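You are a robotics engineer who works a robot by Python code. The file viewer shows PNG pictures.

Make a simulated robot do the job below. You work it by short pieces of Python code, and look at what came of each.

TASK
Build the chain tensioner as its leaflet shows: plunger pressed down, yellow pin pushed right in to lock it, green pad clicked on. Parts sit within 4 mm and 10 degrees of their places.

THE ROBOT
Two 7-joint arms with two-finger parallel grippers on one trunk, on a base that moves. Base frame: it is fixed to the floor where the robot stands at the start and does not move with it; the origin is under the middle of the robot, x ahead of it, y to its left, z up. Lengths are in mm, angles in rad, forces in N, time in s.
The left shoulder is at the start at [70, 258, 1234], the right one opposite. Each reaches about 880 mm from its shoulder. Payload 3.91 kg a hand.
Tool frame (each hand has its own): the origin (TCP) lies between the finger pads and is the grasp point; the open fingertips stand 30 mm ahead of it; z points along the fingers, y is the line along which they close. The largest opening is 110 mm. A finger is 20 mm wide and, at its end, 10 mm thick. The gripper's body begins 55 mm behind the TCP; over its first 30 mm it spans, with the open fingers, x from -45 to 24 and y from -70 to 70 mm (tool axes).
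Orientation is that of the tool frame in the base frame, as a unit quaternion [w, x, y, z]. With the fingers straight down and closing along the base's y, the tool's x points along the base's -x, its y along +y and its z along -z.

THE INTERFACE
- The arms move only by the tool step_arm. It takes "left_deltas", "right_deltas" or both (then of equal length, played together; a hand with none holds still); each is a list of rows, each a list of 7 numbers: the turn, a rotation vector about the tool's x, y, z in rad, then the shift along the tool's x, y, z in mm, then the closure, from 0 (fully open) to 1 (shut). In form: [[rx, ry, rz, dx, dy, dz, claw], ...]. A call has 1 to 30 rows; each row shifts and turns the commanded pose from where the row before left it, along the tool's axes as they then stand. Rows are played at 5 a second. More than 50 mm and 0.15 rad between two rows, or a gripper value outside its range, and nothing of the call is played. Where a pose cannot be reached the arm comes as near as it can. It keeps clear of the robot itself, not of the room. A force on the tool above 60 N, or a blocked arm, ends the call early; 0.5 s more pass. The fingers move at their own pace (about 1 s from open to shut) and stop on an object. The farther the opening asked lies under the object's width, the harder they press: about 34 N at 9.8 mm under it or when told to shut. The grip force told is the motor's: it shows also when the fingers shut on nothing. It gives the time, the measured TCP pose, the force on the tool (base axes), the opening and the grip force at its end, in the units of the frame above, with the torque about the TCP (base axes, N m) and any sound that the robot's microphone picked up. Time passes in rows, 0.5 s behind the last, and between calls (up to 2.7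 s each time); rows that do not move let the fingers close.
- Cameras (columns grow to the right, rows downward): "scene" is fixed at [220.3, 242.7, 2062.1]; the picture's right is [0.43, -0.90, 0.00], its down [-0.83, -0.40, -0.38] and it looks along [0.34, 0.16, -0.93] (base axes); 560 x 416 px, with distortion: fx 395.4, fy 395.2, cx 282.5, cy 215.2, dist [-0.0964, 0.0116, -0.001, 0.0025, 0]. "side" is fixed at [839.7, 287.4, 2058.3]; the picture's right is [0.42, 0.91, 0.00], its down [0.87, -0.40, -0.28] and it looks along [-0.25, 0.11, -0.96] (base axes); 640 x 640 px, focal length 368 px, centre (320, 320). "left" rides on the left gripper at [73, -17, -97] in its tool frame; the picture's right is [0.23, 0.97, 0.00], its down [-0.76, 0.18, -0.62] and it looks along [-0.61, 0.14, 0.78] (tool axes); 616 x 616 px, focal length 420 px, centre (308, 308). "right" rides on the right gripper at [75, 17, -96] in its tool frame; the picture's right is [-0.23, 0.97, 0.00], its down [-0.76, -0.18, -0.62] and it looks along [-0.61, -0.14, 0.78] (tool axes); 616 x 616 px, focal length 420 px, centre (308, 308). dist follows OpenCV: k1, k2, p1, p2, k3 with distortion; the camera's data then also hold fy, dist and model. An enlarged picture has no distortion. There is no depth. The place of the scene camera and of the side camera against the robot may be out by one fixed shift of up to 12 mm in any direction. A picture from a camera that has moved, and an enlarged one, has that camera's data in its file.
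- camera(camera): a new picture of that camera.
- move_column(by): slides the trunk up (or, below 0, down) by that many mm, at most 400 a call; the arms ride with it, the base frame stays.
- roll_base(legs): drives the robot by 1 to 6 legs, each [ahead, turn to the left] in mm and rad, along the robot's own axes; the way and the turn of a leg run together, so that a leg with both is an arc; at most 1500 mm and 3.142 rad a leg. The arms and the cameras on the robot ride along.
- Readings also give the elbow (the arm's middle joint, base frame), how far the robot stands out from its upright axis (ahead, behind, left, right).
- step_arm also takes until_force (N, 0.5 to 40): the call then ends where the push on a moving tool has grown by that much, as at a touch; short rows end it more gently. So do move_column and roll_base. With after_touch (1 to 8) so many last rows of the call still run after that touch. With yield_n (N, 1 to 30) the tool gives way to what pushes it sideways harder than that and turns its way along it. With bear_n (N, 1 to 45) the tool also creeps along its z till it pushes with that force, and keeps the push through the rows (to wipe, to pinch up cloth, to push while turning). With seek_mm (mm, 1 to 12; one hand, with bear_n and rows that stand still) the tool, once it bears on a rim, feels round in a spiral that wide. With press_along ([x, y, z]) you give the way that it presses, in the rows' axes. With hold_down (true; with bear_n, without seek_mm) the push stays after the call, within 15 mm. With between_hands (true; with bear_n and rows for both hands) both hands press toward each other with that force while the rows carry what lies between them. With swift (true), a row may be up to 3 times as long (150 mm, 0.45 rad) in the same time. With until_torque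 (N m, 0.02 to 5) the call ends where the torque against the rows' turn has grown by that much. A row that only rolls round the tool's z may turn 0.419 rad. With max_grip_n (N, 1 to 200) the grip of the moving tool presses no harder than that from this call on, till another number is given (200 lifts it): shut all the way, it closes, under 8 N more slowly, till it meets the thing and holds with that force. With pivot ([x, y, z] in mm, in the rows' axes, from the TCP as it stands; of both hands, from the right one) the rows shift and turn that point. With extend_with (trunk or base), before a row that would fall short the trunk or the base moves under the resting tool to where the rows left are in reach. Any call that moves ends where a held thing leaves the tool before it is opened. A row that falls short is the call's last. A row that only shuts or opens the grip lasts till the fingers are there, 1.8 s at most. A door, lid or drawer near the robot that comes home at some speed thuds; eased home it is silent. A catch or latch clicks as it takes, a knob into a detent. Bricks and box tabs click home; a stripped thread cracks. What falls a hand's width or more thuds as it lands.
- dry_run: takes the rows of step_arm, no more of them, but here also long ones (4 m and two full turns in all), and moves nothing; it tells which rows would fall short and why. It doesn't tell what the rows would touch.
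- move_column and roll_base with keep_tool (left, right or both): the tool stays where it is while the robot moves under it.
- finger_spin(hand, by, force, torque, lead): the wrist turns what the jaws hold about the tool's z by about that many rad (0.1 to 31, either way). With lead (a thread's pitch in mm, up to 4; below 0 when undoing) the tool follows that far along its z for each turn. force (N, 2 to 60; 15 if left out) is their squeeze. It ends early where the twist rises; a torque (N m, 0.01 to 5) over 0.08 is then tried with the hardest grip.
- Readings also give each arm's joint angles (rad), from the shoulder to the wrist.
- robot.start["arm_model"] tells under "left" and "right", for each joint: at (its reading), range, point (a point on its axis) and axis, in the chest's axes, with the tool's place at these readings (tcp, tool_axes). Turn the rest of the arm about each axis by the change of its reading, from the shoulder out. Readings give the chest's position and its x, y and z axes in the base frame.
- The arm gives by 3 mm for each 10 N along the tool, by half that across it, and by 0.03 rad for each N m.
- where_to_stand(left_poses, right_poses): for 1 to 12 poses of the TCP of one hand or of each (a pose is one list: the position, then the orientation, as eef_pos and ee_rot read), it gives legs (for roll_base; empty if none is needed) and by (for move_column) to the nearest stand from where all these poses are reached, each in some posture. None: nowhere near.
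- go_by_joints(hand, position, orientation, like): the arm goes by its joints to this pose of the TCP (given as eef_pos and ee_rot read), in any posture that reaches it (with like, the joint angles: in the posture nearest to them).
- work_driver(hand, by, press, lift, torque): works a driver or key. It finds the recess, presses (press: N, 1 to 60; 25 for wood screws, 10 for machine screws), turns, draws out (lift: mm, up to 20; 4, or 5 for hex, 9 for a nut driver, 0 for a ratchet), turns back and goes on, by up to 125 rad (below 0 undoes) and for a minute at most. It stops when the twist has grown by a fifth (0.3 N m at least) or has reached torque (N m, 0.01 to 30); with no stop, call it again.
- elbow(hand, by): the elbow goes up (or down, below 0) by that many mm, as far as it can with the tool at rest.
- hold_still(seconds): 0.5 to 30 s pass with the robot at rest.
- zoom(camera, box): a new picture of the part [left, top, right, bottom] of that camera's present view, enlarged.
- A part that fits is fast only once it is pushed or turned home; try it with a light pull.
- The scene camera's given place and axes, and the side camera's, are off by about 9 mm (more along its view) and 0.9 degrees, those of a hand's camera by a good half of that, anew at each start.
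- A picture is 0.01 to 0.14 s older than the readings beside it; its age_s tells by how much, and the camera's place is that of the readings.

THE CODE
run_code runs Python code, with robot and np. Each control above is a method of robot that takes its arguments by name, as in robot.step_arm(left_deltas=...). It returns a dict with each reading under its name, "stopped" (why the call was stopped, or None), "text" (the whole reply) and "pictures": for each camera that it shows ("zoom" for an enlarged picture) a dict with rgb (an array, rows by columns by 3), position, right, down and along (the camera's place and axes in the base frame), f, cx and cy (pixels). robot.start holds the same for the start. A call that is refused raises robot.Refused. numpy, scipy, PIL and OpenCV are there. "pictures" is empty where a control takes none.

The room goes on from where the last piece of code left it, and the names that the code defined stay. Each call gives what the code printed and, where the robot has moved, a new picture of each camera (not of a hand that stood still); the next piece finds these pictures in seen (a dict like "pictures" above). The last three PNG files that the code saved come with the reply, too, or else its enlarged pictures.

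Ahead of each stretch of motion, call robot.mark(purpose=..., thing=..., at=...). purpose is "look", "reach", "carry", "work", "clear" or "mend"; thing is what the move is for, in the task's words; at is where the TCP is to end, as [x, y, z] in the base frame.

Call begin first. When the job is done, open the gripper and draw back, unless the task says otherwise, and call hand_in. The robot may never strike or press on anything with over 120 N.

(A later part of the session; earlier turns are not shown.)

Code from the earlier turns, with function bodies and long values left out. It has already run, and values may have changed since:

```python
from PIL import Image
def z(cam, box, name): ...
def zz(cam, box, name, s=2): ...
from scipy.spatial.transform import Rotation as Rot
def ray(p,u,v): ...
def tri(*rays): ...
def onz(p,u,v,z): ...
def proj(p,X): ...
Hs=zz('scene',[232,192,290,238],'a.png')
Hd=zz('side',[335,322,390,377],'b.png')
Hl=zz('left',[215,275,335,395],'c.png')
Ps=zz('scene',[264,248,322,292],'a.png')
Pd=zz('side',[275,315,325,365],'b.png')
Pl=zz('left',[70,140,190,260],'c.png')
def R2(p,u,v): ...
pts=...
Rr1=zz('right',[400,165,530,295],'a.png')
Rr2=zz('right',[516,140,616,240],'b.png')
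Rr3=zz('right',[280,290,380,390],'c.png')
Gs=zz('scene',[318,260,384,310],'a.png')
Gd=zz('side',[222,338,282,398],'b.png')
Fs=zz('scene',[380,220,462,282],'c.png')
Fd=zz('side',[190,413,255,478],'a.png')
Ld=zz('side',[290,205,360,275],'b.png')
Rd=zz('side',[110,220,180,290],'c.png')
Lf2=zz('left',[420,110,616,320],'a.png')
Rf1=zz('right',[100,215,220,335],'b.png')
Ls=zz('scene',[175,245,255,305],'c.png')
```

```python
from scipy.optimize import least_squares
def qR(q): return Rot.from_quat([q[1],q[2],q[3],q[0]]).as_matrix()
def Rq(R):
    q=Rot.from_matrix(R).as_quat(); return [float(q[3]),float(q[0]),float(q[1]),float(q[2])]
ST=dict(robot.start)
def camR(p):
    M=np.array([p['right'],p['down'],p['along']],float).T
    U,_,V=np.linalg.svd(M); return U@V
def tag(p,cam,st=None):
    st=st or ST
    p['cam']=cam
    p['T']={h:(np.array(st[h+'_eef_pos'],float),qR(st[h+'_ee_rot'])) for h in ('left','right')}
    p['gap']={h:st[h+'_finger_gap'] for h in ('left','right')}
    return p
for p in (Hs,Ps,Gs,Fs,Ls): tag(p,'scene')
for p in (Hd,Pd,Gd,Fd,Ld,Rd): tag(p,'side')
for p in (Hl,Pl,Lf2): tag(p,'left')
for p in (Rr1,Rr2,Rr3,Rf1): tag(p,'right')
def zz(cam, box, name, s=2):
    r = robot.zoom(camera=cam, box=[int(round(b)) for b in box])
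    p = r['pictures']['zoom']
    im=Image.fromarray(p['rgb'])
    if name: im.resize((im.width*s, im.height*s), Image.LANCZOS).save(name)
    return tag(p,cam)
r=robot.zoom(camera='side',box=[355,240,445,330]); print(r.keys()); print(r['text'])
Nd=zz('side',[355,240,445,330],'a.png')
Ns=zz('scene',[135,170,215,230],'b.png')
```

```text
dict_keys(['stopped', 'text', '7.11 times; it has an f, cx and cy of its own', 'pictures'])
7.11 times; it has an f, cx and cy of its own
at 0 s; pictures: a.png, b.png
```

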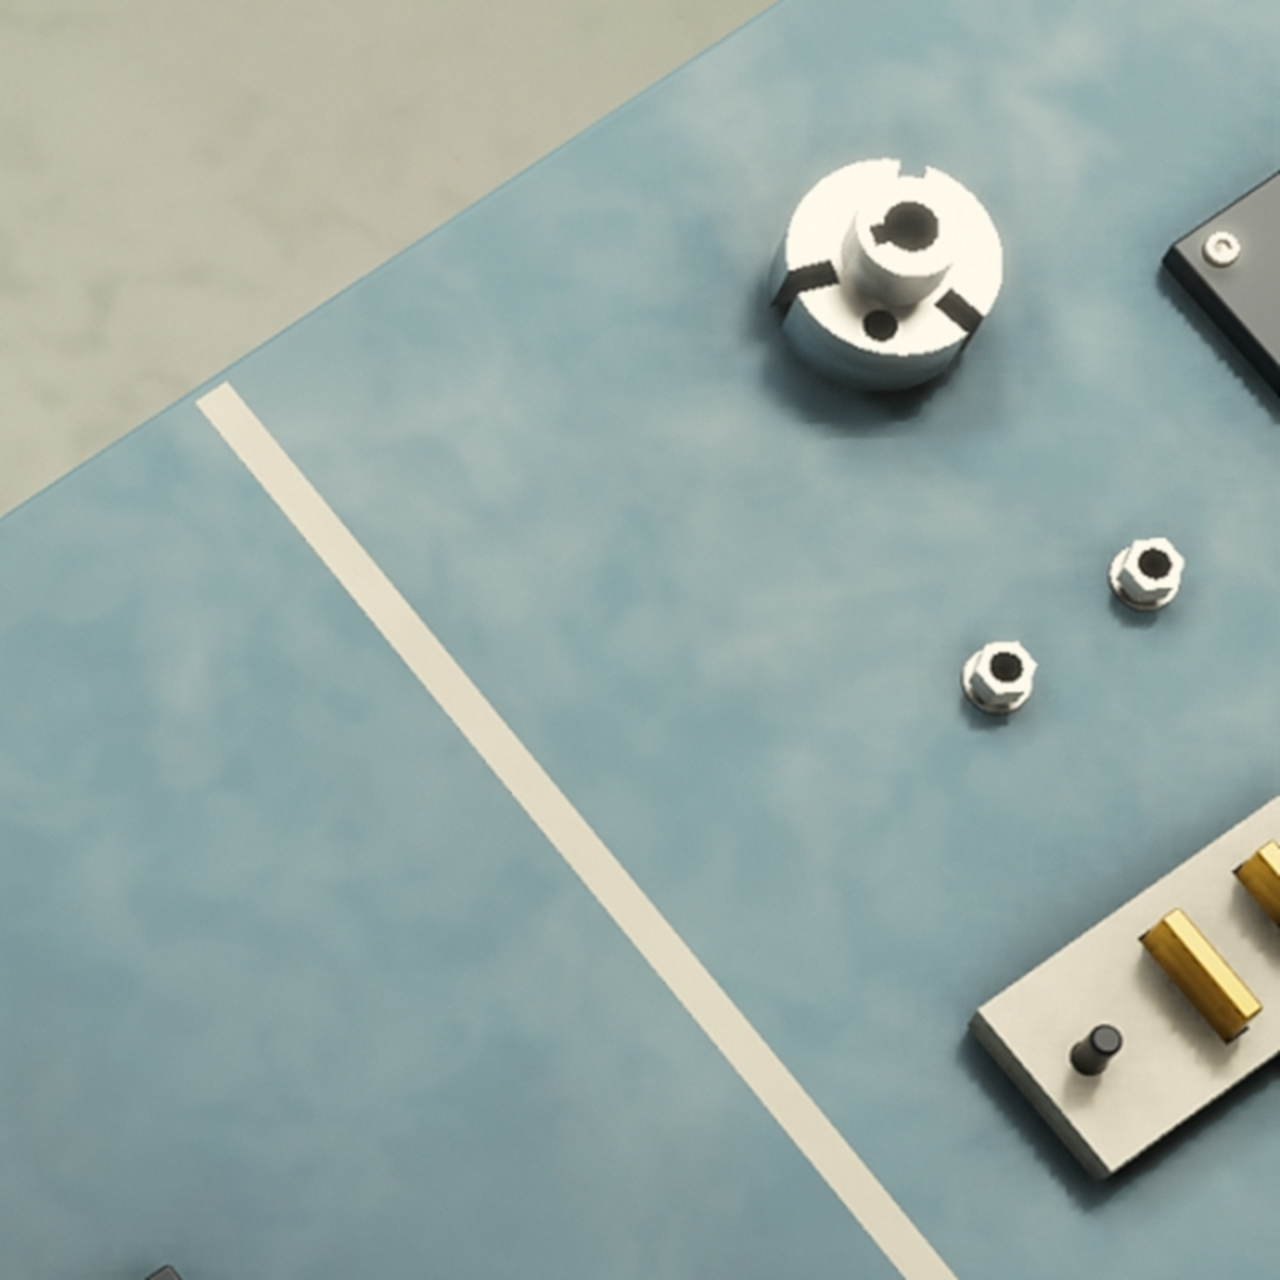

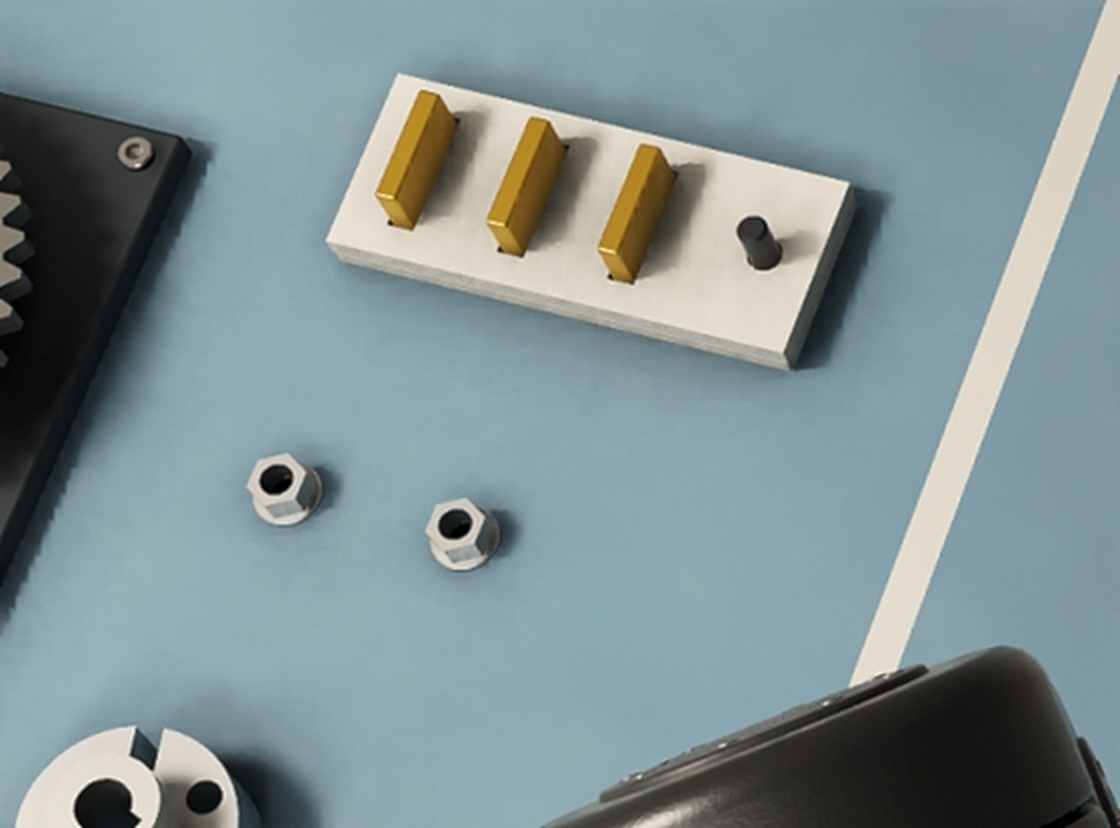

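```python
OBS={k:list(v) for k,v in pts.items()}
OBS.update({
 'valve':[(Ps,564,625),(Pd,403,426),(Pl,224,285),(Rr2,903,433)],
 'pintip':[(Ps,353,176),(Pd,1028,596),(Pl,982,993)],
 'pad':[(Gs,500,529),(Gd,585,548),(Rr1,394,666)],
 'red':[(Gs,652,222),(Gd,705,931),(Rr1,404,1097)],
 'tape1a':[(Gs,173,727),(Gd,709,123),(Rr1,682,144)],
 'tape1b':[(Gs,225,741),(Gd,654,158),(Rr1,602,176)],
 'tape2a':[(Nd,227,381),(Lf2,626,146)],
 'tape2b':[(Nd,195,402),(Lf2,561,143)],
 'nut1':[(Nd,1006,667),(Ns,455,523),(Lf2,869,1122)],
 'nut2':[(Nd,1154,563),(Ns,276,479),(Lf2,1110,1131)],
 'fFL':[(Fs,308,638),(Fd,735,193),(Rr3,951,558)],
 'fFR':[(Fs,686,733),(Fd,235,541),(Rr3,278,776)],
 'fBL':[(Fs,361,292),(Fd,1036,689)],
 'ftop':[(Fs,703,351),(Fd,402,646)],
 'plunger':[(Fs,553,116),(Fd,943,1035)],
 'peg':[(Ns,753,229),(Nd,1105,1040)],
 'post_f':[(Ps,541,258),(Pd,777,696),(Rr2,1153,911)],
 'post_b':[(Ps,563,178),(Pd,838,779),(Rr2,1153,1030),(Pl,619,1067)],
 'post2_b':[(Ps,416,140),(Pd,1001,667),(Pl,887,1075)],
})
# fingertip corners: (pic, hand, sx, sy, u, v)
FOBS=[(Pl,'left',1,-1,568,376),(Pl,'left',-1,-1,588,975),(Lf2,'left',1,1,408,840),(Lf2,'left',-1,1,260,1105),
 (Rf1,'right',1,-1,530,240),(Rf1,'right',-1,-1,767,690),(Rr1,'right',1,1,729,17),(Rr1,'right',-1,1,716,530),
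 (Ld,'left',-1,-1,311,1038),(Ld,'left',-1,1,963,768),(Ld,'left',1,1,909,668),(Rd,'right',-1,1,1064,989)]
SAMEZ=[['tape1a','tape1b','tape2a','tape2b'],['sFL','sFR','sBR','sBL'],['fFL','fFR','fBL'],['nut1','nut2'],['lugL_fo','lugL_fi','lugR_fo','lugR_fi'],['post_f','post_b','post2_b']]
CAMS=['scene','side','left','right']
CAL={c:np.zeros(7) for c in CAMS}
def cpose(p,cal=None):
    c=(cal or CAL)[p['cam']]
    if '_R' not in p: p['_R']=camR(p)
    R0=p['_R']
    return np.array(p['position'])+R0@c[3:6], R0@Rot.from_rotvec(c[:3]).as_matrix(), p['f']*(1+c[6])
def P2(p,X,cal=None,s=2):
    o,R,f=cpose(p,cal); x=(np.asarray(X,float)-o)@R
    return np.stack([p['cx']+f*x[...,0]/x[...,2],p['cy']+f*x[...,1]/x[...,2]],-1)*s
def RC(p,u,v,s=2):
    o,R,f=cpose(p); d=R@np.array([(u/s-p['cx'])/f,(v/s-p['cy'])/f,1]); return o,d/np.linalg.norm(d)
def ONZ(p,u,v,z,s=2):
    o,d=RC(p,u,v,s); return o+d*(z-o[2])/d[2]
PT={}
def bundle(fs=1e-4,verbose=True):
    global CAL,PT,FT
    names=list(OBS)
    x0=np.concatenate([np.concatenate([CAL[c] for c in CAMS]),[10,0,30]]+[PT[n] if n in PT else tri(*[RC(*a[:3]) for a in OBS[n]])[0] for n in names])
    def unpack(x):
        return {c:x[7*i:7*i+7] for i,c in enumerate(CAMS)}, x[28:31], {n:x[31+3*i:34+3*i] for i,n in enumerate(names)}
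    def res(x,det=False):
        cal,ft,P=unpack(x); r=[]
        for c in CAMS:
            k=1 if c in('scene','side') else 0.55
            r+=list(cal[c][:3]/(0.012*k))+list(cal[c][3:6]/(np.array([9,9,14])*k))+[cal[c][6]/fs]
        r+=[(ft[0]-10)/0.5,ft[1]/0.5,(ft[2]-30)/0.7]
        for n in names:
            for a in OBS[n]:
                e=P2(a[0],P[n],cal)-np.array(a[1:3])
                dist=np.linalg.norm(P[n]-a[0]['position']); pxmm=2*a[0]['f']/dist
                r+=list(e/np.hypot(1.5,0.15*pxmm))
                if det and np.abs(e/pxmm).max()>0.4: print(n,a[0]['cam'],e/pxmm)
        for p,h,sx,sy,u,v in FOBS:
            o,R=p['T'][h]; X=o+R@np.array([sx*ft[0],sy*(p['gap'][h]/2+ft[1]),ft[2]])
            e=P2(p,X,cal)-np.array([u,v]); pxmm=2*p['f']/np.linalg.norm(X-p['position'])
            r+=list(e/pxmm/(0.2 if p['cam']==h else 0.5))
            if det: print('finger',p['cam'],h,sx,sy,e/pxmm)
        for g in SAMEZ:
            zs=np.array([P[n][2] for n in g]); r+=list((zs-zs.mean())/0.1)
        return np.array(r)
    s=least_squares(res,x0,x_scale='jac')
    CAL,FT,P=unpack(s.x); PT.update(P)
    cov=np.linalg.inv(s.jac.T@s.jac); sd=unpack(np.sqrt(np.diag(cov)))
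    if verbose:
        res(s.x,True); print('cost',s.cost,len(s.fun)-len(s.x),'FT',FT)
        for c in CAMS: print(c,np.degrees(CAL[c][:3]),CAL[c][3:6],round(CAL[c][6],4))
        for n in names: print(n,PT[n],sd[2][n])
bundle()
bundle(0.02)
```

```text
lugR_fo scene [ 0.19 -0.43]
post2_b scene [-0.11  0.53]
finger left left 1 -1 [ 0.05 -0.03]
finger left left -1 -1 [-0.01 -0.2 ]
finger left left 1 1 [0.1  0.06]
finger left left -1 1 [-0.12  0.18]
finger right right 1 -1 [0.04 0.03]
finger right right -1 -1 [0.03 0.05]
finger right right 1 1 [-0.08 -0.03]
finger right right -1 1 [-0.01 -0.02]
finger side left -1 -1 [-0.   -0.48]
finger side left -1 1 [-0.15  0.12]
finger side left 1 1 [ 0.1  -0.05]
finger side right -1 1 [0.02 0.26]
cost 25.92149685697179 116 FT [ 9.73  0.9  30.01]
scene [ 0.1  -0.02 -0.02] [ 9.14 -8.15  0.72] -0.0
side [ 0.79 -0.21 -0.28] [ 0.51 -1.94 17.05] -0.0
left [-0.1   0.49 -0.13] [ 2.02 -0.62  9.36] 0.0
right [-0.17  0.61  0.22] [-4.4   7.99 -1.33] -0.0
bore [651.31 526.95 897.95] [0.7  0.48 1.25]
sFL [604.07 564.89 830.12] [0.81 0.59 1.35]
sFR [621.53 474.03 830.11] [0.82 0.5  1.35]
sBR [698.72 488.9  830.13] [0.92 0.56 1.36]
sBL [681.04 579.82 830.12] [0.91 0.65 1.35]
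lugL_fo [633.16 545.79 912.12] [0.65 0.47 1.18]
lugL_fi [635.3  536.1  912.11] [0.65 0.46 1.18]
lugR_fo [641.72 502.39 912.09] [0.66 0.44 1.18]
lugR_fi [639.62 512.38 912.12] [0.69 0.46 1.18]
valve [498.68 329.71 837.1 ] [0.79 0.39 1.15]
pintip [553.92 395.85 837.48] [0.81 0.42 1.22]
pad [542.32 161.86 831.78] [0.88 0.39 1.27]
red [607.37 158.59 842.26] [0.89 0.4  1.3 ]
tape1a [483.01 203.2  818.11] [0.88 0.4  1.23]
tape1b [484.89 193.17 818.13] [0.88 0.4  1.23]
tape2a [388.57 691.07 818.12] [0.83 0.88 1.23]
tape2b [390.48 681.1  818.12] [0.82 0.86 1.23]
nut1 [541.6  829.59 828.57] [0.87 1.05 1.29]
nut2 [532.39 876.9  828.58] [0.88 1.16 1.29]
fFL [690.2   29.77 830.57] [1.01 0.49 1.44]
fFR [707.74 -61.07 830.56] [1.07 0.58 1.44]
fBL [780.96  47.24 830.57] [1.09 0.55 1.44]
ftop [744.25  -7.   958.43] [0.8  0.62 1.66]
plunger [823.27  26.94 879.13] [1.   0.61 1.79]
peg [639.77 797.33 844.9 ] [0.89 1.09 1.79]
post_f [553.61 360.04 841.96] [0.79 0.41 1.21]
post_b [567.55 362.85 841.99] [0.81 0.41 1.21]
post2_b [562.54 388.26 842.  ] [0.8  0.41 1.21]
lugR_fo scene [ 0.21 -0.42]
post2_b scene [-0.12  0.52]
finger left left 1 -1 [ 0.06 -0.01]
finger left left -1 -1 [ 0.  -0.2]
finger left left 1 1 [0.08 0.05]
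finger left left -1 1 [-0.13  0.18]
finger right right 1 -1 [0.   0.05]
finger right right -1 -1 [0.01 0.05]
finger right right 1 1 [-0.05 -0.05]
finger right right -1 1 [ 0.02 -0.03]
finger side left -1 -1 [ 0.11 -0.54]
finger side left -1 1 [-0.25  0.08]
finger side left 1 1 [ 0.02 -0.04]
finger side right -1 1 [0.09 0.47]
cost 25.206582860333203 116 FT [ 9.7   0.81 30.  ]
scene [ 0.08  0.02 -0.02] [ 8.32 -8.46  1.19] -0.0007
side [ 0.79 -0.24 -0.25] [ 1.04 -1.96 17.54] -0.0007
left [-0.06  0.45 -0.12] [ 2.11 -0.54  9.61] -0.0004
right [-0.18  0.53  0.21] [-4.13  7.91 -0.59] -0.0028
bore [651.33 526.78 897.6 ] [0.74 0.55 1.35]
sFL [604.07 564.71 829.71] [0.87 0.71 1.52]
sFR [621.51 473.8  829.7 ] [0.87 0.59 1.52]
sBR [698.74 488.65 829.72] [0.99 0.65 1.53]
sBL [681.07 579.62 829.71] [0.99 0.77 1.53]
lugL_fo [633.18 545.64 911.79] [0.69 0.54 1.27]
lugL_fi [635.32 535.94 911.78] [0.69 0.53 1.27]
lugR_fo [641.73 502.22 911.76] [0.69 0.5  1.27]
lugR_fi [639.63 512.22 911.78] [0.73 0.52 1.27]
valve [498.56 329.46 836.85] [0.81 0.46 1.28]
pintip [553.84 395.62 837.19] [0.84 0.48 1.36]
pad [542.15 161.5  831.65] [0.91 0.52 1.38]
red [607.25 158.22 842.16] [0.92 0.53 1.4 ]
tape1a [482.81 202.88 817.93] [0.91 0.5  1.37]
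tape1b [484.69 192.84 817.95] [0.91 0.5  1.37]
tape2a [388.52 690.94 817.94] [0.85 1.09 1.38]
tape2b [390.43 680.97 817.94] [0.85 1.06 1.38]
nut1 [541.65 829.54 828.07] [0.92 1.36 1.47]
nut2 [532.45 876.86 828.08] [0.93 1.52 1.47]
fFL [690.08  29.28 830.63] [1.04 0.7  1.52]
fFR [707.62 -61.67 830.63] [1.1  0.84 1.52]
fBL [780.87  46.76 830.63] [1.13 0.74 1.52]
ftop [744.16  -7.4  958.45] [0.81 0.72 1.67]
plunger [823.22  26.47 879.12] [1.03 0.76 1.8 ]
peg [639.86 797.27 844.36] [0.97 1.35 1.92]
post_f [553.51 359.79 841.7 ] [0.82 0.47 1.36]
post_b [567.46 362.61 841.73] [0.84 0.47 1.36]
post2_b [562.46 388.02 841.74] [0.83 0.48 1.35]
at 0 s; pictures: none, as the robot has not moved
```

```python
bundle(verbose=False)
def hframe():
    global YAW,EX,EY,RH
    a=(PT['sBL']-PT['sFL'])+(PT['sBR']-PT['sFR']); b=(PT['sFL']-PT['sFR'])+(PT['sBL']-PT['sBR'])
    YAW=(np.arctan2(a[1],a[0])+np.arctan2(-b[0],b[1]))/2
    EX=np.array([np.cos(YAW),np.sin(YAW),0]);EY=np.array([-np.sin(YAW),np.cos(YAW),0]); RH=np.array([EX,EY,[0,0,1]]).T
hframe(); EZ=np.array([0,0,1.])
def H(X): return (np.array(X)-PT['bore'])@RH
def W(h): return PT['bore']+RH@np.array(h,float)
def onplane(p,u,v,X0,n):
    o,d=RC(p,u,v); return o+d*((X0-o)@n)/(d@n)
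print(np.degrees(YAW))
for n in PT: print(n,H(PT[n]))
zb=PT['bore'][2]; zl=PT['lugL_fo'][2]
print('bore rim',[H(ONZ(Hl,*a,zb)) for a in [(499,954),(701,958),(600,887),(600,1026)]])
print('lug top',[H(ONZ(Hd,*a,zl)) for a in [(833,399),(777,441),(571,585),(632,542)]])
print('body',[H(ONZ(Hd,*a,zb)) for a in [(620,415),(770,630),(600,660),(850,470)]])
print('holeL inner',H(onplane(Hd,738,413,W([0,12,0]),EY)),H(onplane(Hs,434,305,W([0,12,0]),EY)))
print('holeR outer',H(onplane(Hd,540,558,W([0,-22,0]),EY)),H(onplane(Hs,618,352,W([0,-22,0]),EY)))
print('backplate',[H(tri(RC(Hs,*a),RC(Hd,*b),RC(Hl,*c))[0]) for a,b,c in [((769,294),(524,823),(229,965)),((329,187),(1003,482),(990,988))]])
zp=PT['pintip'][2]
print('pin',[H(ONZ(Pd,*a,zp)) for a in [(1028,596),(765,772),(737,738),(790,815),(600,830),(660,908),(885,681),(896,697)]])
print('pin',[H(ONZ(Ps,*a,zp)) for a in [(353,176),(590,235),(602,198),(583,272),(724,228),(705,303)]])
import cv2
def circ(c,r,n=48):
    t=np.linspace(0,2*np.pi,n+1); return np.array(c)+r*np.stack([np.cos(t),np.sin(t),0*t],-1)
def ov(p,curves,name,crop=None,s=2,k=1):
    im=cv2.resize(p['rgb'],None,fx=s*k,fy=s*k,interpolation=cv2.INTER_CUBIC).copy()
    for c in curves:
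        q=P2(p,np.array(c),s=s)*k-0.5
        if q.ndim==1: cv2.drawMarker(im,tuple(int(round(a)) for a in q),(255,0,255),cv2.MARKER_CROSS,12,1)
        else: cv2.polylines(im,[np.round(q*16).astype(np.int32)],False,(255,0,255),1,cv2.LINE_AA,4)
    if crop: im=im[crop[1]*k:crop[3]*k,crop[0]*k:crop[2]*k]
    if name: Image.fromarray(im).save(name)
    return im
v=PT['valve'];zt=818.1
a=ov(Rr2,[circ(v,3),circ(v-[0,0,1.5],4.5),circ(v-[0,0,7],4.5),circ(v-[0,0,8],10),circ([v[0],v[1],zt],10)],None,[650,220,1020,540],k=2)
g=PT['pad']
b=ov(Rr1,[circ(g,10),circ(g-[0,0,2],12.3),circ([g[0],g[1],zt],12)],None,[200,480,570,800],k=2)
Image.fromarray(np.hstack([a,b])).save('a.png')
g=PT['plunger']
cs=[circ(g,4.5),circ(g-[0,0,1.5],6),circ(g-[0,0,7],10),circ(g-[0,0,20],10),circ(g-[0,0,28],10),circ([g[0],g[1],zt],10)]
Qs=zz('scene',[400,218,440,248],None)
Image.fromarray(np.hstack([ov(Qs,[],None,[330,150,780,600],k=2),ov(Qs,cs,None,[330,150,780,600],k=2)])).save('b.png')
a=ov(Hd,[circ(W([0,0,0]),10.5),circ(W([0,0,-30]),10.5)],None,[560,380,860,680],k=2)
b=ov(Hs,[circ(W([0,0,0]),10.5),circ(W([0,0,-30]),10.5)],None,[370,170,670,470],k=2)
Image.fromarray(np.hstack([a,b])).save('c.png')
```

```text
10.93846107130876
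bore [0. 0. 0.]
sFL [-39.19  46.22 -67.83]
sFR [-39.29 -46.31 -67.84]
sBR [ 39.32 -46.35 -67.82]
sBL [ 39.22  46.27 -67.83]
lugL_fo [-14.25  21.94  14.17]
lugL_fi [-13.98  12.02  14.16]
lugR_fo [-14.08 -22.29  14.14]
lugR_fi [-14.25 -12.08  14.17]
valve [-187.29 -164.69  -60.85]
pintip [-120.5  -110.23  -60.47]
pad [-176.29 -337.78  -66.17]
red [-113.04 -353.33  -55.69]
tape1a [-226.68 -285.93  -79.84]
tape1b [-226.74 -296.14  -79.82]
tape2a [-226.83  211.    -79.83]
tape2b [-226.85  200.85  -79.83]
nut1 [-50.3  317.97 -69.38]
nut2 [-50.36 366.16 -69.37]
fFL [ -56.16 -495.52  -67.38]
fFR [ -56.17 -588.04  -67.39]
fBL [  36.26 -495.59  -67.38]
ftop [ -10.07 -541.89   60.48]
plunger [  73.96 -523.55  -18.82]
peg [ 39.97 267.66 -53.05]
post_f [-127.6  -145.34  -55.99]
post_b [-113.38 -145.22  -55.96]
post2_b [-113.47 -119.32  -55.95]
bore rim [array([  0.03, -10.62,   0.  ]), array([-0.23, 10.41,  0.  ]), array([-10.35,  -0.05,   0.  ]), array([10.61, -0.18,  0.  ])]
lug top [array([-1.12, 22.04, 14.17]), array([-0.84, 12.28, 14.17]), array([ -0.97, -22.53,  14.17]), array([ -0.97, -12.23,  14.17])]
body [array([-17.88,   0.38,   0.  ]), array([17.97, -1.06,  0.  ]), array([  7.95, -22.51,   0.  ]), array([ 6.48, 21.48,  0.  ])]
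holeL inner [-7.85 12.    7.31] [-8.11 12.    9.17]
holeR outer [ -7.35 -22.     6.23] [ -8.19 -22.     8.47]
backplate [array([ 18.7 , -41.67, -14.56]), array([ 18.59,  41.54, -14.3 ])]
pin [array([-120.46, -110.31,  -60.47]), array([-120.86, -152.04,  -60.47]), array([-126.73, -152.46,  -60.47]), array([-114.23, -152.63,  -60.47]), array([-126.89, -174.07,  -60.47]), array([-113.78, -173.51,  -60.47]), array([-121.86, -132.24,  -60.47]), array([-119.26, -132.28,  -60.47])]
pin [array([-120.64, -110.1 ,  -60.47]), array([-120.37, -152.23,  -60.47]), array([-113.45, -152.62,  -60.47]), array([-127.04, -152.68,  -60.47]), array([-113.26, -174.23,  -60.47]), array([-127.  , -174.25,  -60.47])]
at 0 s; pictures: a.png, b.png, c.png
```

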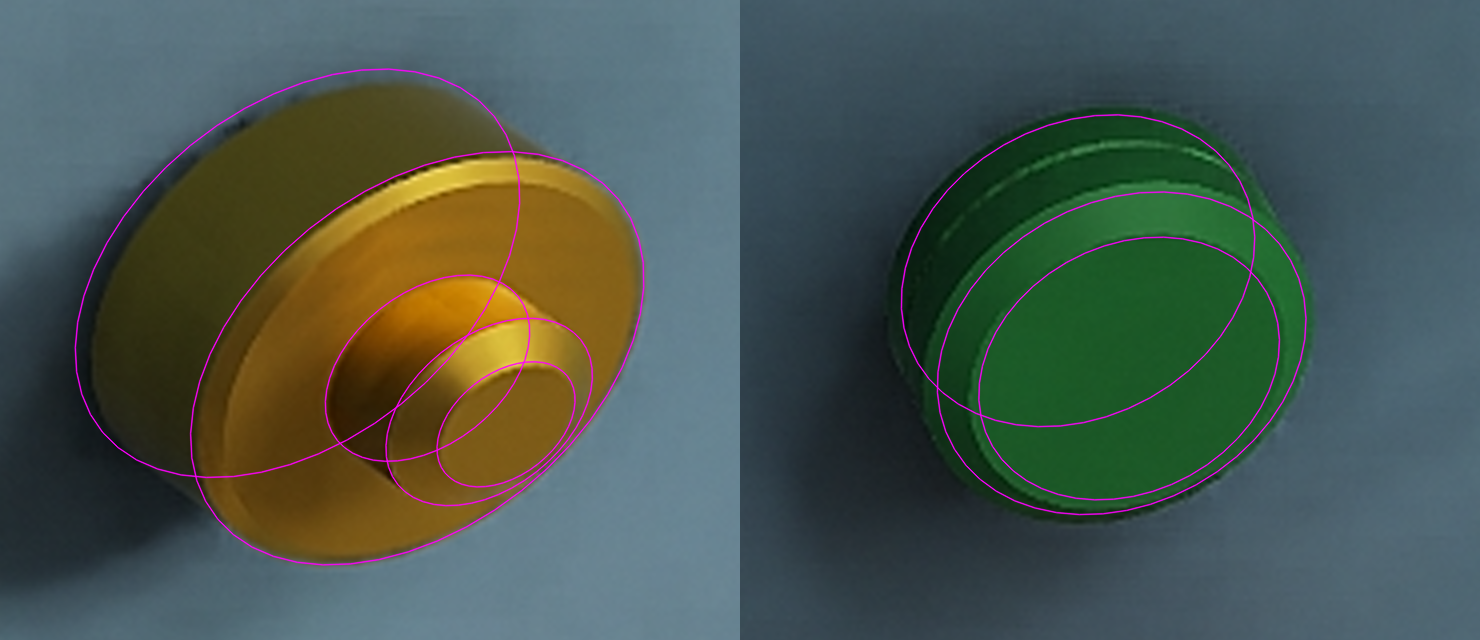

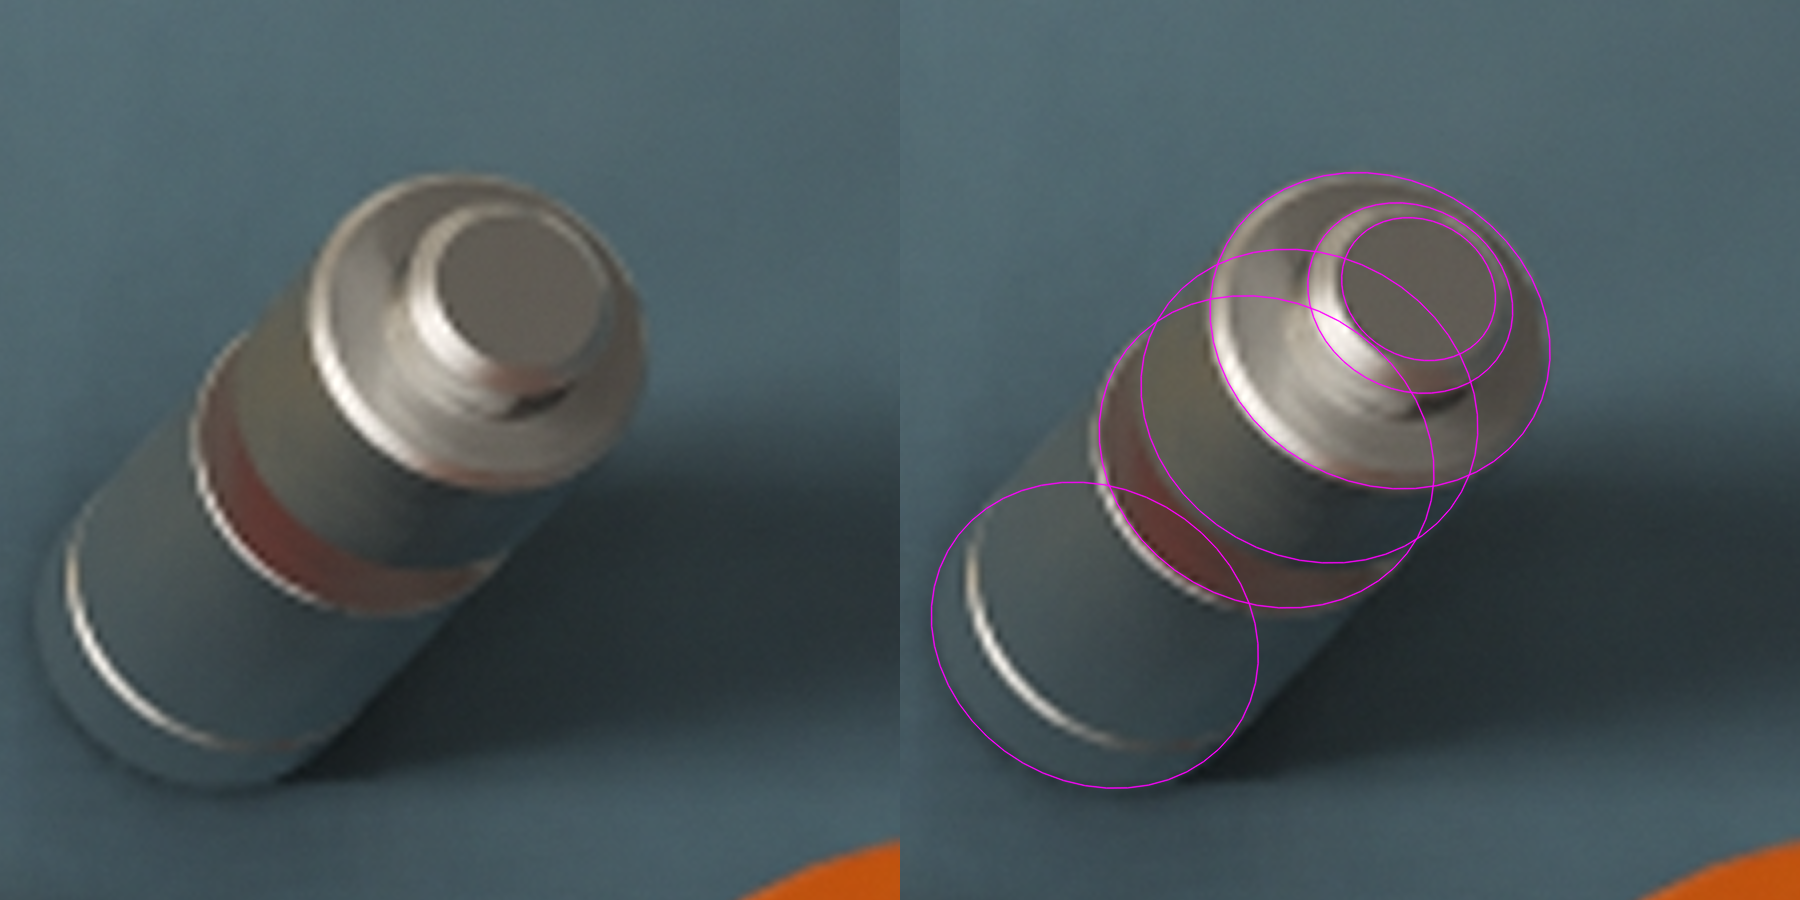

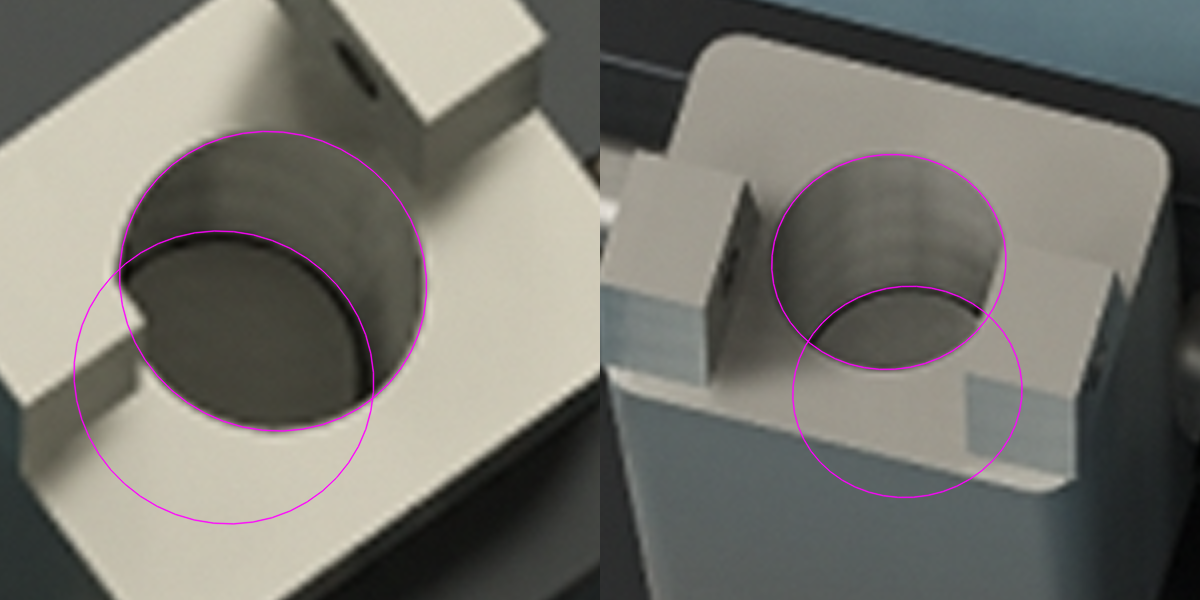

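```python
AM=robot.start['arm_model']
def fk(h,q,full=False):
    m=AM[h]; R=np.eye(3); t=np.zeros(3); P=[];A=[]
    for i in range(7):
        a=np.array(m['axis'][i]);a=a/np.linalg.norm(a); p=np.array(m['point'][i])
        P.append(R@p+t);A.append(R@a)
        Ri=Rot.from_rotvec(a*(q[i]-m['at'][i])).as_matrix()
        t=R@(p-Ri@p)+t; R=R@Ri
    x=R@np.array(m['tcp'])+t; Rt=R@np.array(m['tool_axes']).T
    return (x,Rt,np.array(P),np.array(A)) if full else (x,Rt)
def ik(h,x,Rt,q0,it=80):
    rg=np.array(AM[h]['range']); mid=rg.mean(1); hw=(rg[:,1]-rg[:,0])/2; q=np.array(q0,float)
    for k in range(it):
        p,R,P,A=fk(h,q,True)
        e=np.concatenate([(x-p)/300,Rot.from_matrix(Rt@R.T).as_rotvec()])
        J=np.vstack([np.cross(A,p-P).T/300,A.T])
        Ji=J.T@np.linalg.inv(J@J.T+1e-3*np.eye(6))
        dq=Ji@e+(np.eye(7)-Ji@J)@(-0.3*((q-mid)/hw)**3)*(k<it-10)
        q=np.clip(q+dq*min(1,0.4/np.abs(dq).max()),rg[:,0],rg[:,1])
    return q,np.linalg.norm(e),np.min(hw-np.abs(q-mid))
def Rdown(yaw_deg,tilt_deg=0):
    # tool x heading (housing frame), fingers tilted toward tool x by tilt
    a=YAW+np.radians(yaw_deg); x=np.array([np.cos(a),np.sin(a),0]); zt=-EZ; R=np.array([x,np.cross(zt,x),zt]).T
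    return R@Rot.from_rotvec([0,np.radians(tilt_deg),0]).as_matrix()
print(Rdown(90,60))
print('support',H(ONZ(Ps,652,297,821)),'plate',H(ONZ(Ps,690,368,821)),H(ONZ(Ps,336,277,821)))
S0={k:tag(dict(v),k) for k,v in robot.start['pictures'].items()}
print('legs',ONZ(S0['left'],410,64,0,1),ONZ(S0['right'],232,158,0,1))
print('leaflet foot',H(ONZ(S0['side'],301,457,818,1)),H(ONZ(S0['side'],425,358,818,1)))
Rp=Rdown(90,60)
LP=[(np.array([498.7,329.7,861]),Rdown(120)),(W([0,0,32]),Rdown(90)),(W([0,0,100]),Rdown(90))]
RP=[(np.array([823.3,27,890]),Rdown(160)),(np.array([823.3,27,1000]),Rdown(160)),(W([0,0,60]),Rdown(120)),(W([-120.5,-159,-60.5])-30*Rp[:,2],Rp),(W([-7.7,-29,7.5])-30*Rp[:,2],Rp),(np.array([542,162,851]),Rdown(150))]
print(robot.where_to_stand(left_poses=[list(map(float,x))+Rq(R) for x,R in LP],right_poses=[list(map(float,x))+Rq(R) for x,R in RP]))
def evalstand(bx,by,hd,zc=1233.7,verbose=False):
    Rb=Rot.from_rotvec([0,0,hd]).as_matrix(); o=np.array([bx,by,zc]); out=[]
    for h,PP in (('left',LP),('right',RP)):
        q=robot.start[h+'_joint angles']
        for x,R in PP:
            q,e,m=ik(h,Rb.T@(x-o),Rb.T@R,q,50); out.append(m if e<0.01 else -e)
            if verbose: print(h,q,round(e,3),round(m,2),'elbow',Rb@fk(h,q,True)[2][3]+o)
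    return np.array(out)
for L,hd in [(150,0.4),(200,0.4),(250,0.4),(200,0.6),(250,0.6),(250,0.75)]:
    r=L/hd; bx,by=r*np.sin(hd),r*(1-np.cos(hd))
    for zc in (1233.7,1330):
        print(L,hd,zc,H([bx,by,0])[:2],evalstand(bx,by,hd,zc))
```

```text
[[-0.09  0.98 -0.16]
 [ 0.49  0.19  0.85]
 [ 0.87  0.   -0.5 ]]
support [-123.75 -164.68  -76.95] plate [-134.35 -174.1   -76.95] [-134.34 -110.64  -76.95]
legs [434.71 780.61   0.  ] [ 635.29 -268.54    0.  ]
leaflet foot [ 163.05 -362.63  -79.95] [144.72 155.64 -79.95]
{'stopped': None, 'text': 'legs: [[0.0, 0.785], [424.3, 0.0], [0.0, -0.524]]\nby: 100.0', 'legs': [[0.0, 0.785], [424.3, 0.0], [0.0, -0.524]], 'by': 100.0, 'pictures': {}}
150 0.4 1233.7 [-590.48 -392.43] [-0.66 -0.61 -0.51 -0.02 -0.02 -0.8  -4.08 -3.85 -3.47]
150 0.4 1330 [-590.48 -392.43] [-0.98 -0.86 -0.67 -0.07 -0.02 -0.88 -4.59 -4.3  -3.71]
200 0.4 1233.7 [-540.81 -391.98] [-0.63 -0.41 -0.29 -0.03 -0.02 -0.94  0.7   0.33  0.31]
200 0.4 1330 [-540.81 -391.98] [-0.96 -0.69 -0.48 -0.02 -0.02 -0.86 -4.58 -4.24 -3.68]
250 0.4 1233.7 [-491.14 -391.53] [-0.64 -0.23 -0.13  0.04  0.1  -0.94 -2.78 -3.15 -3.17]
250 0.4 1330 [-491.14 -391.53] [-0.98 -0.54 -0.31 -0.02  0.05 -1.09  0.65  0.3   0.27]
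200 0.6 1233.7 [-543.63 -372.34] [-0.96 -0.9  -0.81 -0.06 -0.03 -0.65  0.6   0.68  0.28]
200 0.6 1330 [-543.63 -372.34] [-1.24 -1.1  -0.95 -0.07 -0.06 -0.74  0.68  0.61  0.29]
250 0.6 1233.7 [-494.67 -366.97] [-0.94 -0.72 -0.62  0.04  0.11 -0.4   0.49  0.7   0.21]
250 0.6 1330 [-494.67 -366.97] [-1.24 -0.95 -0.78 -0.06  0.05 -0.54  0.6   0.65  0.25]
250 0.75 1233.7 [-499.42 -349.09] [-1.19 -1.07 -0.99  0.   -0.03  0.1   0.36  0.74  0.05]
250 0.75 1330 [-499.42 -349.09] [-1.47 -1.27 -1.12 -0.13  0.01  0.04  0.54  0.88  0.24]
at 0 s; pictures: scene, side
```

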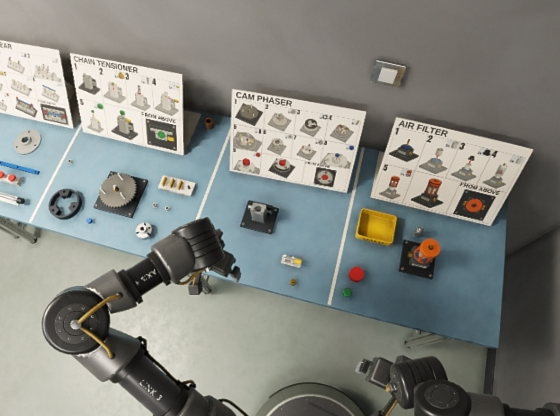

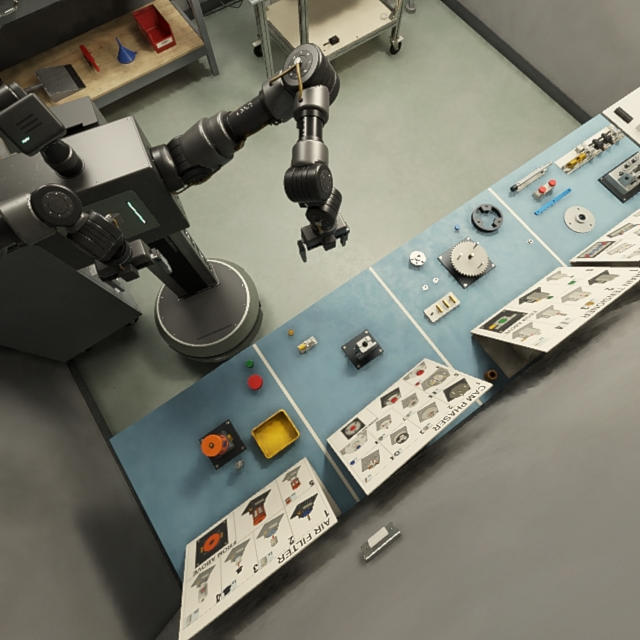

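```python
def ik(h,x,Rt,q0,it=60,wq=0.02):
    rg=np.array(AM[h]['range']); mid=rg.mean(1); hw=(rg[:,1]-rg[:,0])/2; q=np.array(q0,float)
    for k in range(it):
        p,R,P,A=fk(h,q,True)
        e=np.concatenate([(x-p)/300,Rot.from_matrix(Rt@R.T).as_rotvec()])
        J=np.vstack([np.cross(A,p-P).T/300,A.T])
        m=hw-np.abs(q-mid); g=-np.sign(q-mid)*np.maximum(0,0.5-m)*0.3*(k<it-6)
        free=np.ones(7,bool)
        for _ in range(3):
            Jf=J*free
            Ji=Jf.T@np.linalg.inv(Jf@Jf.T+1e-3*np.eye(6))
            dq=(Ji@e+(np.eye(7)-Ji@Jf)@g)*free
            dq*=min(1,0.3/max(1e-9,np.abs(dq).max()))
            bad=((q+dq<rg[:,0])|(q+dq>rg[:,1]))&free&(m<0.01)
            if not bad.any(): break
            free&=~bad
        q=np.clip(q+dq,rg[:,0],rg[:,1])
    return q,np.linalg.norm(e),np.min(hw-np.abs(q-mid))
print(fk('left',robot.start['left_joint angles']))
print(evalstand(300,300,0.26,1333,True))
print(evalstand(240,50,0.4,1233,True))
print(evalstand(200,200,0.4,1233,True))
```

```text
(array([ 389.27,  500.49, -113.3 ]), array([[-1., -0.,  0.],
       [-0.,  1., -0.],
       [-0., -0., -1.]]))
left [-1.15  2.57  0.46  2.51 -0.3  -0.26  1.91] 1.062 0.0 elbow [ 548.39  836.2  1439.91]
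left [-1.15  2.57  0.63  2.3  -0.59 -0.15  1.39] 0.49 0.0 elbow [ 550.46  832.84 1443.39]
left [-1.15  2.57  0.82  2.32 -0.77 -0.07  1.51] 0.364 0.0 elbow [ 552.02  829.36 1448.01]
right [ 1.71  0.64 -2.57  1.95 -0.77 -0.25 -3.  ] 0.206 0.0 elbow [ 792.66  -58.84 1349.15]
right [ 2.    0.74 -2.57  2.13 -0.89 -0.1  -3.  ] 0.155 0.0 elbow [ 762.61  -97.75 1431.19]
right [ 1.57 -0.4  -2.    1.4  -1.15  0.07 -1.78] 0.0 0.0 elbow [ 715.68  320.99 1318.41]
right [ 0.78  0.69 -2.05  1.99  0.15 -0.17 -2.56] 0.0 0.44 elbow [ 690.99  -92.2  1102.08]
right [ 1.03  0.38 -1.91  1.83 -0.08 -0.22 -2.16] 0.0 0.66 elbow [ 759.4    34.38 1139.05]
right [ 1.17  0.21 -2.37  2.37 -1.2  -0.89 -1.97] 0.0 0.14 elbow [ 774.19   96.88 1166.1 ]
[-1.06 -0.49 -0.36 -0.21 -0.16  0.    0.44  0.66  0.14]
left [-1.15  2.57  0.65  2.41 -0.66 -0.21  1.86] 0.369 0.0 elbow [ 413.86  612.29 1343.76]
left [-1.15  2.57  0.73  1.77 -0.84  0.21  0.93] 0.144 0.0 elbow [ 414.78  610.94 1345.61]
left [-1.15  2.57  0.94  1.71 -1.1   0.28  0.89] 0.06 0.0 elbow [ 416.46  607.55 1351.12]
right [ 1.76  0.48 -2.22  1.72 -0.99  0.09 -2.94] 0.0 0.06 elbow [ 782.38 -168.88 1281.26]
right [ 2.02  0.49 -2.24  1.82 -1.05  0.28 -2.88] 0.0 0.12 elbow [ 760.41 -181.26 1367.49]
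right [ 1.75 -0.4  -2.04  1.06 -1.12  0.57 -1.95] 0.618 0.0 elbow [ 646.24  127.2  1281.06]
right [ 1.02  0.28 -1.8   1.82 -0.13 -0.42 -2.05] 0.0 0.68 elbow [ 724.38 -110.26 1033.13]
right [ 1.21 -0.03 -1.65  1.26 -0.35 -0.09 -1.89] 0.0 0.37 elbow [ 713.41   15.36 1099.4 ]
right [ 1.61 -0.14 -2.1   2.07 -1.08 -0.21 -1.83] 0.0 0.26 elbow [ 716.55   55.47 1230.95]
[-0.37 -0.14 -0.06  0.06  0.12 -0.62  0.68  0.37  0.26]
left [-1.15  2.57  0.96  2.51 -0.79 -0.26  2.1 ] 0.75 0.0 elbow [ 376.53  757.32 1351.56]
left [-1.15  2.57  0.91  2.   -0.82  0.11  1.16] 0.413 0.0 elbow [ 376.28  758.04 1350.23]
left [-1.15  2.57  1.09  1.97 -1.01  0.19  1.19] 0.338 0.0 elbow [ 376.9   755.48 1355.33]
right [ 1.94  0.66 -2.57  1.83 -0.81  0.06 -3.  ] 0.137 0.0 elbow [ 724.94  -98.47 1321.61]
right [ 2.22  0.69 -2.57  1.93 -0.93  0.23 -3.  ] 0.123 0.0 elbow [ 691.63 -123.4  1393.53]
right [ 1.66 -0.4  -1.84  0.83 -1.38  0.25 -2.21] 0.037 0.0 elbow [ 607.02  279.81 1253.43]
right [ 0.75  0.71 -1.45  2.07 -0.35 -0.29 -2.27] 0.0 0.44 elbow [ 648.26 -136.12 1011.19]
right [ 1.05  0.37 -1.38  1.68 -0.54 -0.16 -2.04] 0.0 0.77 elbow [ 700.93   10.39 1055.95]
right [ 1.59  0.24 -2.22  2.41 -1.09 -0.46 -1.92] 0.0 0.1 elbow [ 735.35   73.64 1220.69]
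[-0.75 -0.41 -0.34 -0.14 -0.12 -0.04  0.44  0.77  0.1 ]
at 0 s; pictures: none, as the robot has not moved
```

```python
def rodr(a,t):
    K=np.array([[0,-a[2],a[1]],[a[2],0,-a[0]],[-a[1],a[0],0]])
    return np.eye(3)+np.sin(t)[:,None,None]*K+(1-np.cos(t))[:,None,None]*(K@K)
def fkv(h,q):
    m=AM[h];n=len(q); R=np.tile(np.eye(3),(n,1,1)); t=np.zeros((n,3)); P=[];A=[]
    for i in range(7):
        a=np.array(m['axis'][i]);a=a/np.linalg.norm(a); p=np.array(m['point'][i])
        P.append(R@p+t);A.append(R@a)
        Ri=rodr(a,q[:,i]-m['at'][i])
        t=np.einsum('nij,nj->ni',R,p-Ri@p)+t; R=R@Ri
    return R@np.array(m['tcp'])+t,R@np.array(m['tool_axes']).T,np.stack(P,1),np.stack(A,1)
def ikv(h,x,Rt,q0,it=60):
    rg=np.array(AM[h]['range']); mid=rg.mean(1); hw=(rg[:,1]-rg[:,0])/2; q=np.array(q0,float)
    for k in range(it):
        p,R,P,A=fkv(h,q)
        e=np.concatenate([(x-p)/300,Rot.from_matrix(Rt@R.transpose(0,2,1)).as_rotvec()],1)
        J=np.concatenate([np.cross(A,p[:,None]-P)/300,A],2).transpose(0,2,1)
        m=hw-np.abs(q-mid); g=-np.sign(q-mid)*np.maximum(0,0.5-m)*0.4*(k<it-6)
        free=np.ones(q.shape,bool)
        for _ in range(2):
            Jf=J*free[:,None,:]; JT=Jf.transpose(0,2,1)
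            Ji=JT@np.linalg.inv(Jf@JT+1e-3*np.eye(6))
            dq=(np.einsum('nij,nj->ni',Ji,e)+np.einsum('nij,nj->ni',np.eye(7)-Ji@Jf,g))*free
            dq*=np.minimum(1,0.2/np.maximum(1e-9,np.abs(dq).max(1)))[:,None]
            free&=~(((q+dq<rg[:,0])|(q+dq>rg[:,1]))&(m<0.01))
        q=np.clip(q+dq,rg[:,0],rg[:,1])
    return q,np.linalg.norm(e,axis=1),(hw-np.abs(q-mid)).min(1)
RP[0]=(RP[0][0],Rdown(155));RP[1]=(np.array([823.3,27,980]),Rdown(155));RP[2]=(W([0,0,95]),Rdown(120))
G=np.array([(xh,yh,hd,zc) for xh in (-560,-520,-480,-440) for yh in (-380,-300,-220,-140) for hd in (0.19,0.35,0.5,0.65,0.8) for zc in (1000,1080,1160,1234,1320)],float)
def evalG(G):
    o=np.array([W([g[0],g[1],0]) for g in G]);o[:,2]=G[:,3];Rb=rodr([0,0,1],G[:,2]);RT=Rb.transpose(0,2,1);out=[];Q=[]
    for h,PP,q0 in (('left',LP,robot.start['left_joint angles']),('left',LP,[1.4,0.9,-2.0,2.0,-0.8,0,1.0]),('right',RP,robot.start['right_joint angles'])):
        q=np.tile(q0,(len(G),1))
        for x,R in PP:
            q,e,m=ikv(h,np.einsum('nij,nj->ni',RT,x-o),RT@R,q); out.append(np.where(e<0.005,m,-e));Q.append(q)
    return np.array(out).T,np.stack(Q,1)
O,Q=evalG(G)
for cols in ([0,1,2,6,7,8,9,10,11],[3,4,5,6,7,8,9,10,11],[6,7,8,9,10,11]):
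    sc=O[:,cols].min(1)
    for i in np.argsort(-sc)[:12]: print(G[i],O[i,cols])
    print()
```

```text
[-520.   -300.      0.35 1000.  ] [-0.3  -0.16 -0.21 -0.01 -0.08 -0.29  0.25  0.56  0.11]
[-440.  -380.     0.5 1080. ] [-0.26 -0.07 -0.1   0.33  0.31 -0.3   0.19  0.52  0.04]
[-440.  -380.     0.5 1000. ] [-0.21 -0.1  -0.15  0.31  0.25 -0.31  0.12  0.48  0.05]
[-480.  -380.     0.5 1080. ] [-0.26 -0.16 -0.17  0.27  0.24 -0.32  0.27  0.55  0.11]
[-480.  -380.     0.5 1000. ] [-0.23 -0.18 -0.23  0.24  0.14 -0.32  0.2   0.5   0.11]
[-520.  -380.     0.5 1000. ] [-0.25 -0.25 -0.3   0.12  0.02 -0.32  0.29  0.51  0.19]
[-440.  -380.     0.5 1160. ] [-0.33 -0.11 -0.07  0.35  0.33 -0.33  0.33  0.53  0.11]
[-480.   -300.      0.35 1000.  ] [-0.34 -0.09 -0.14  0.02 -0.01 -0.27  0.14  0.54  0.02]
[-520.  -380.     0.5 1080. ] [-0.28 -0.23 -0.25  0.15  0.11 -0.34  0.36  0.52  0.19]
[-440.   -300.      0.35 1000.  ] [-0.34 -0.03 -0.08  0.13  0.03 -0.24  0.04  0.55 -0.05]
[-520.   -300.      0.35 1080.  ] [-0.34 -0.16 -0.16  0.   -0.02 -0.3   0.32  0.57  0.11]
[-480.   -300.      0.35 1080.  ] [-0.34 -0.06 -0.09  0.05  0.01 -0.26  0.22  0.57  0.  ]

[-480.  -380.     0.8 1234. ] [0.3  0.3  0.3  0.24 0.14 0.07 0.35 0.72 0.07]
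[-440.  -380.     0.8 1320. ] [0.34 0.39 0.41 0.22 0.22 0.06 0.52 0.65 0.27]
[-480.  -380.     0.8 1320. ] [0.32 0.26 0.29 0.12 0.25 0.04 0.61 0.73 0.3 ]
[-520.  -380.     0.8 1234. ] [0.27 0.12 0.14 0.12 0.15 0.04 0.42 0.81 0.13]
[-440.  -380.     0.8 1234. ] [0.31 0.41 0.4  0.22 0.1  0.08 0.3  0.63 0.03]
[-520.  -380.     0.8 1320. ] [0.28 0.05 0.11 0.03 0.13 0.   0.63 0.75 0.35]
[-440.   -300.      0.65 1320.  ] [0.24 0.44 0.44 0.   0.14 0.1  0.52 0.66 0.18]
[-480.   -300.      0.65 1320.  ] [0.24 0.4  0.42 0.   0.03 0.11 0.57 0.71 0.23]
[-480.   -300.      0.65 1234.  ] [0.21 0.42 0.42 0.03 0.1  0.12 0.31 0.65 0.  ]
[-520.  -380.     0.8 1160. ] [0.28 0.14 0.12 0.18 0.06 0.03 0.24 0.7  0.  ]
[-440.  -300.     0.8 1320. ] [ 0.14  0.27  0.29 -0.01  0.12  0.32  0.45  0.59  0.1 ]
[-520.   -300.      0.65 1234.  ] [ 0.21  0.32  0.33 -0.01  0.    0.1   0.39  0.76  0.06]

[-480.  -380.     0.8 1234. ] [0.24 0.14 0.07 0.35 0.72 0.07]
[-440.  -380.     0.8 1320. ] [0.22 0.22 0.06 0.52 0.65 0.27]
[-480.  -380.     0.8 1320. ] [0.12 0.25 0.04 0.61 0.73 0.3 ]
[-520.  -380.     0.8 1234. ] [0.12 0.15 0.04 0.42 0.81 0.13]
[-440.  -380.     0.8 1234. ] [0.22 0.1  0.08 0.3  0.63 0.03]
[-520.  -380.     0.8 1320. ] [0.03 0.13 0.   0.63 0.75 0.35]
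[-440.   -300.      0.65 1320.  ] [0.   0.14 0.1  0.52 0.66 0.18]
[-480.   -300.      0.65 1320.  ] [0.   0.03 0.11 0.57 0.71 0.23]
[-480.   -300.      0.65 1234.  ] [0.03 0.1  0.12 0.31 0.65 0.  ]
[-520.  -380.     0.8 1160. ] [0.18 0.06 0.03 0.24 0.7  0.  ]
[-440.  -300.     0.8 1320. ] [-0.01  0.12  0.32  0.45  0.59  0.1 ]
[-520.   -300.      0.65 1234.  ] [-0.01  0.    0.1   0.39  0.76  0.06]
at 0 s; pictures: none, as the robot has not moved
```

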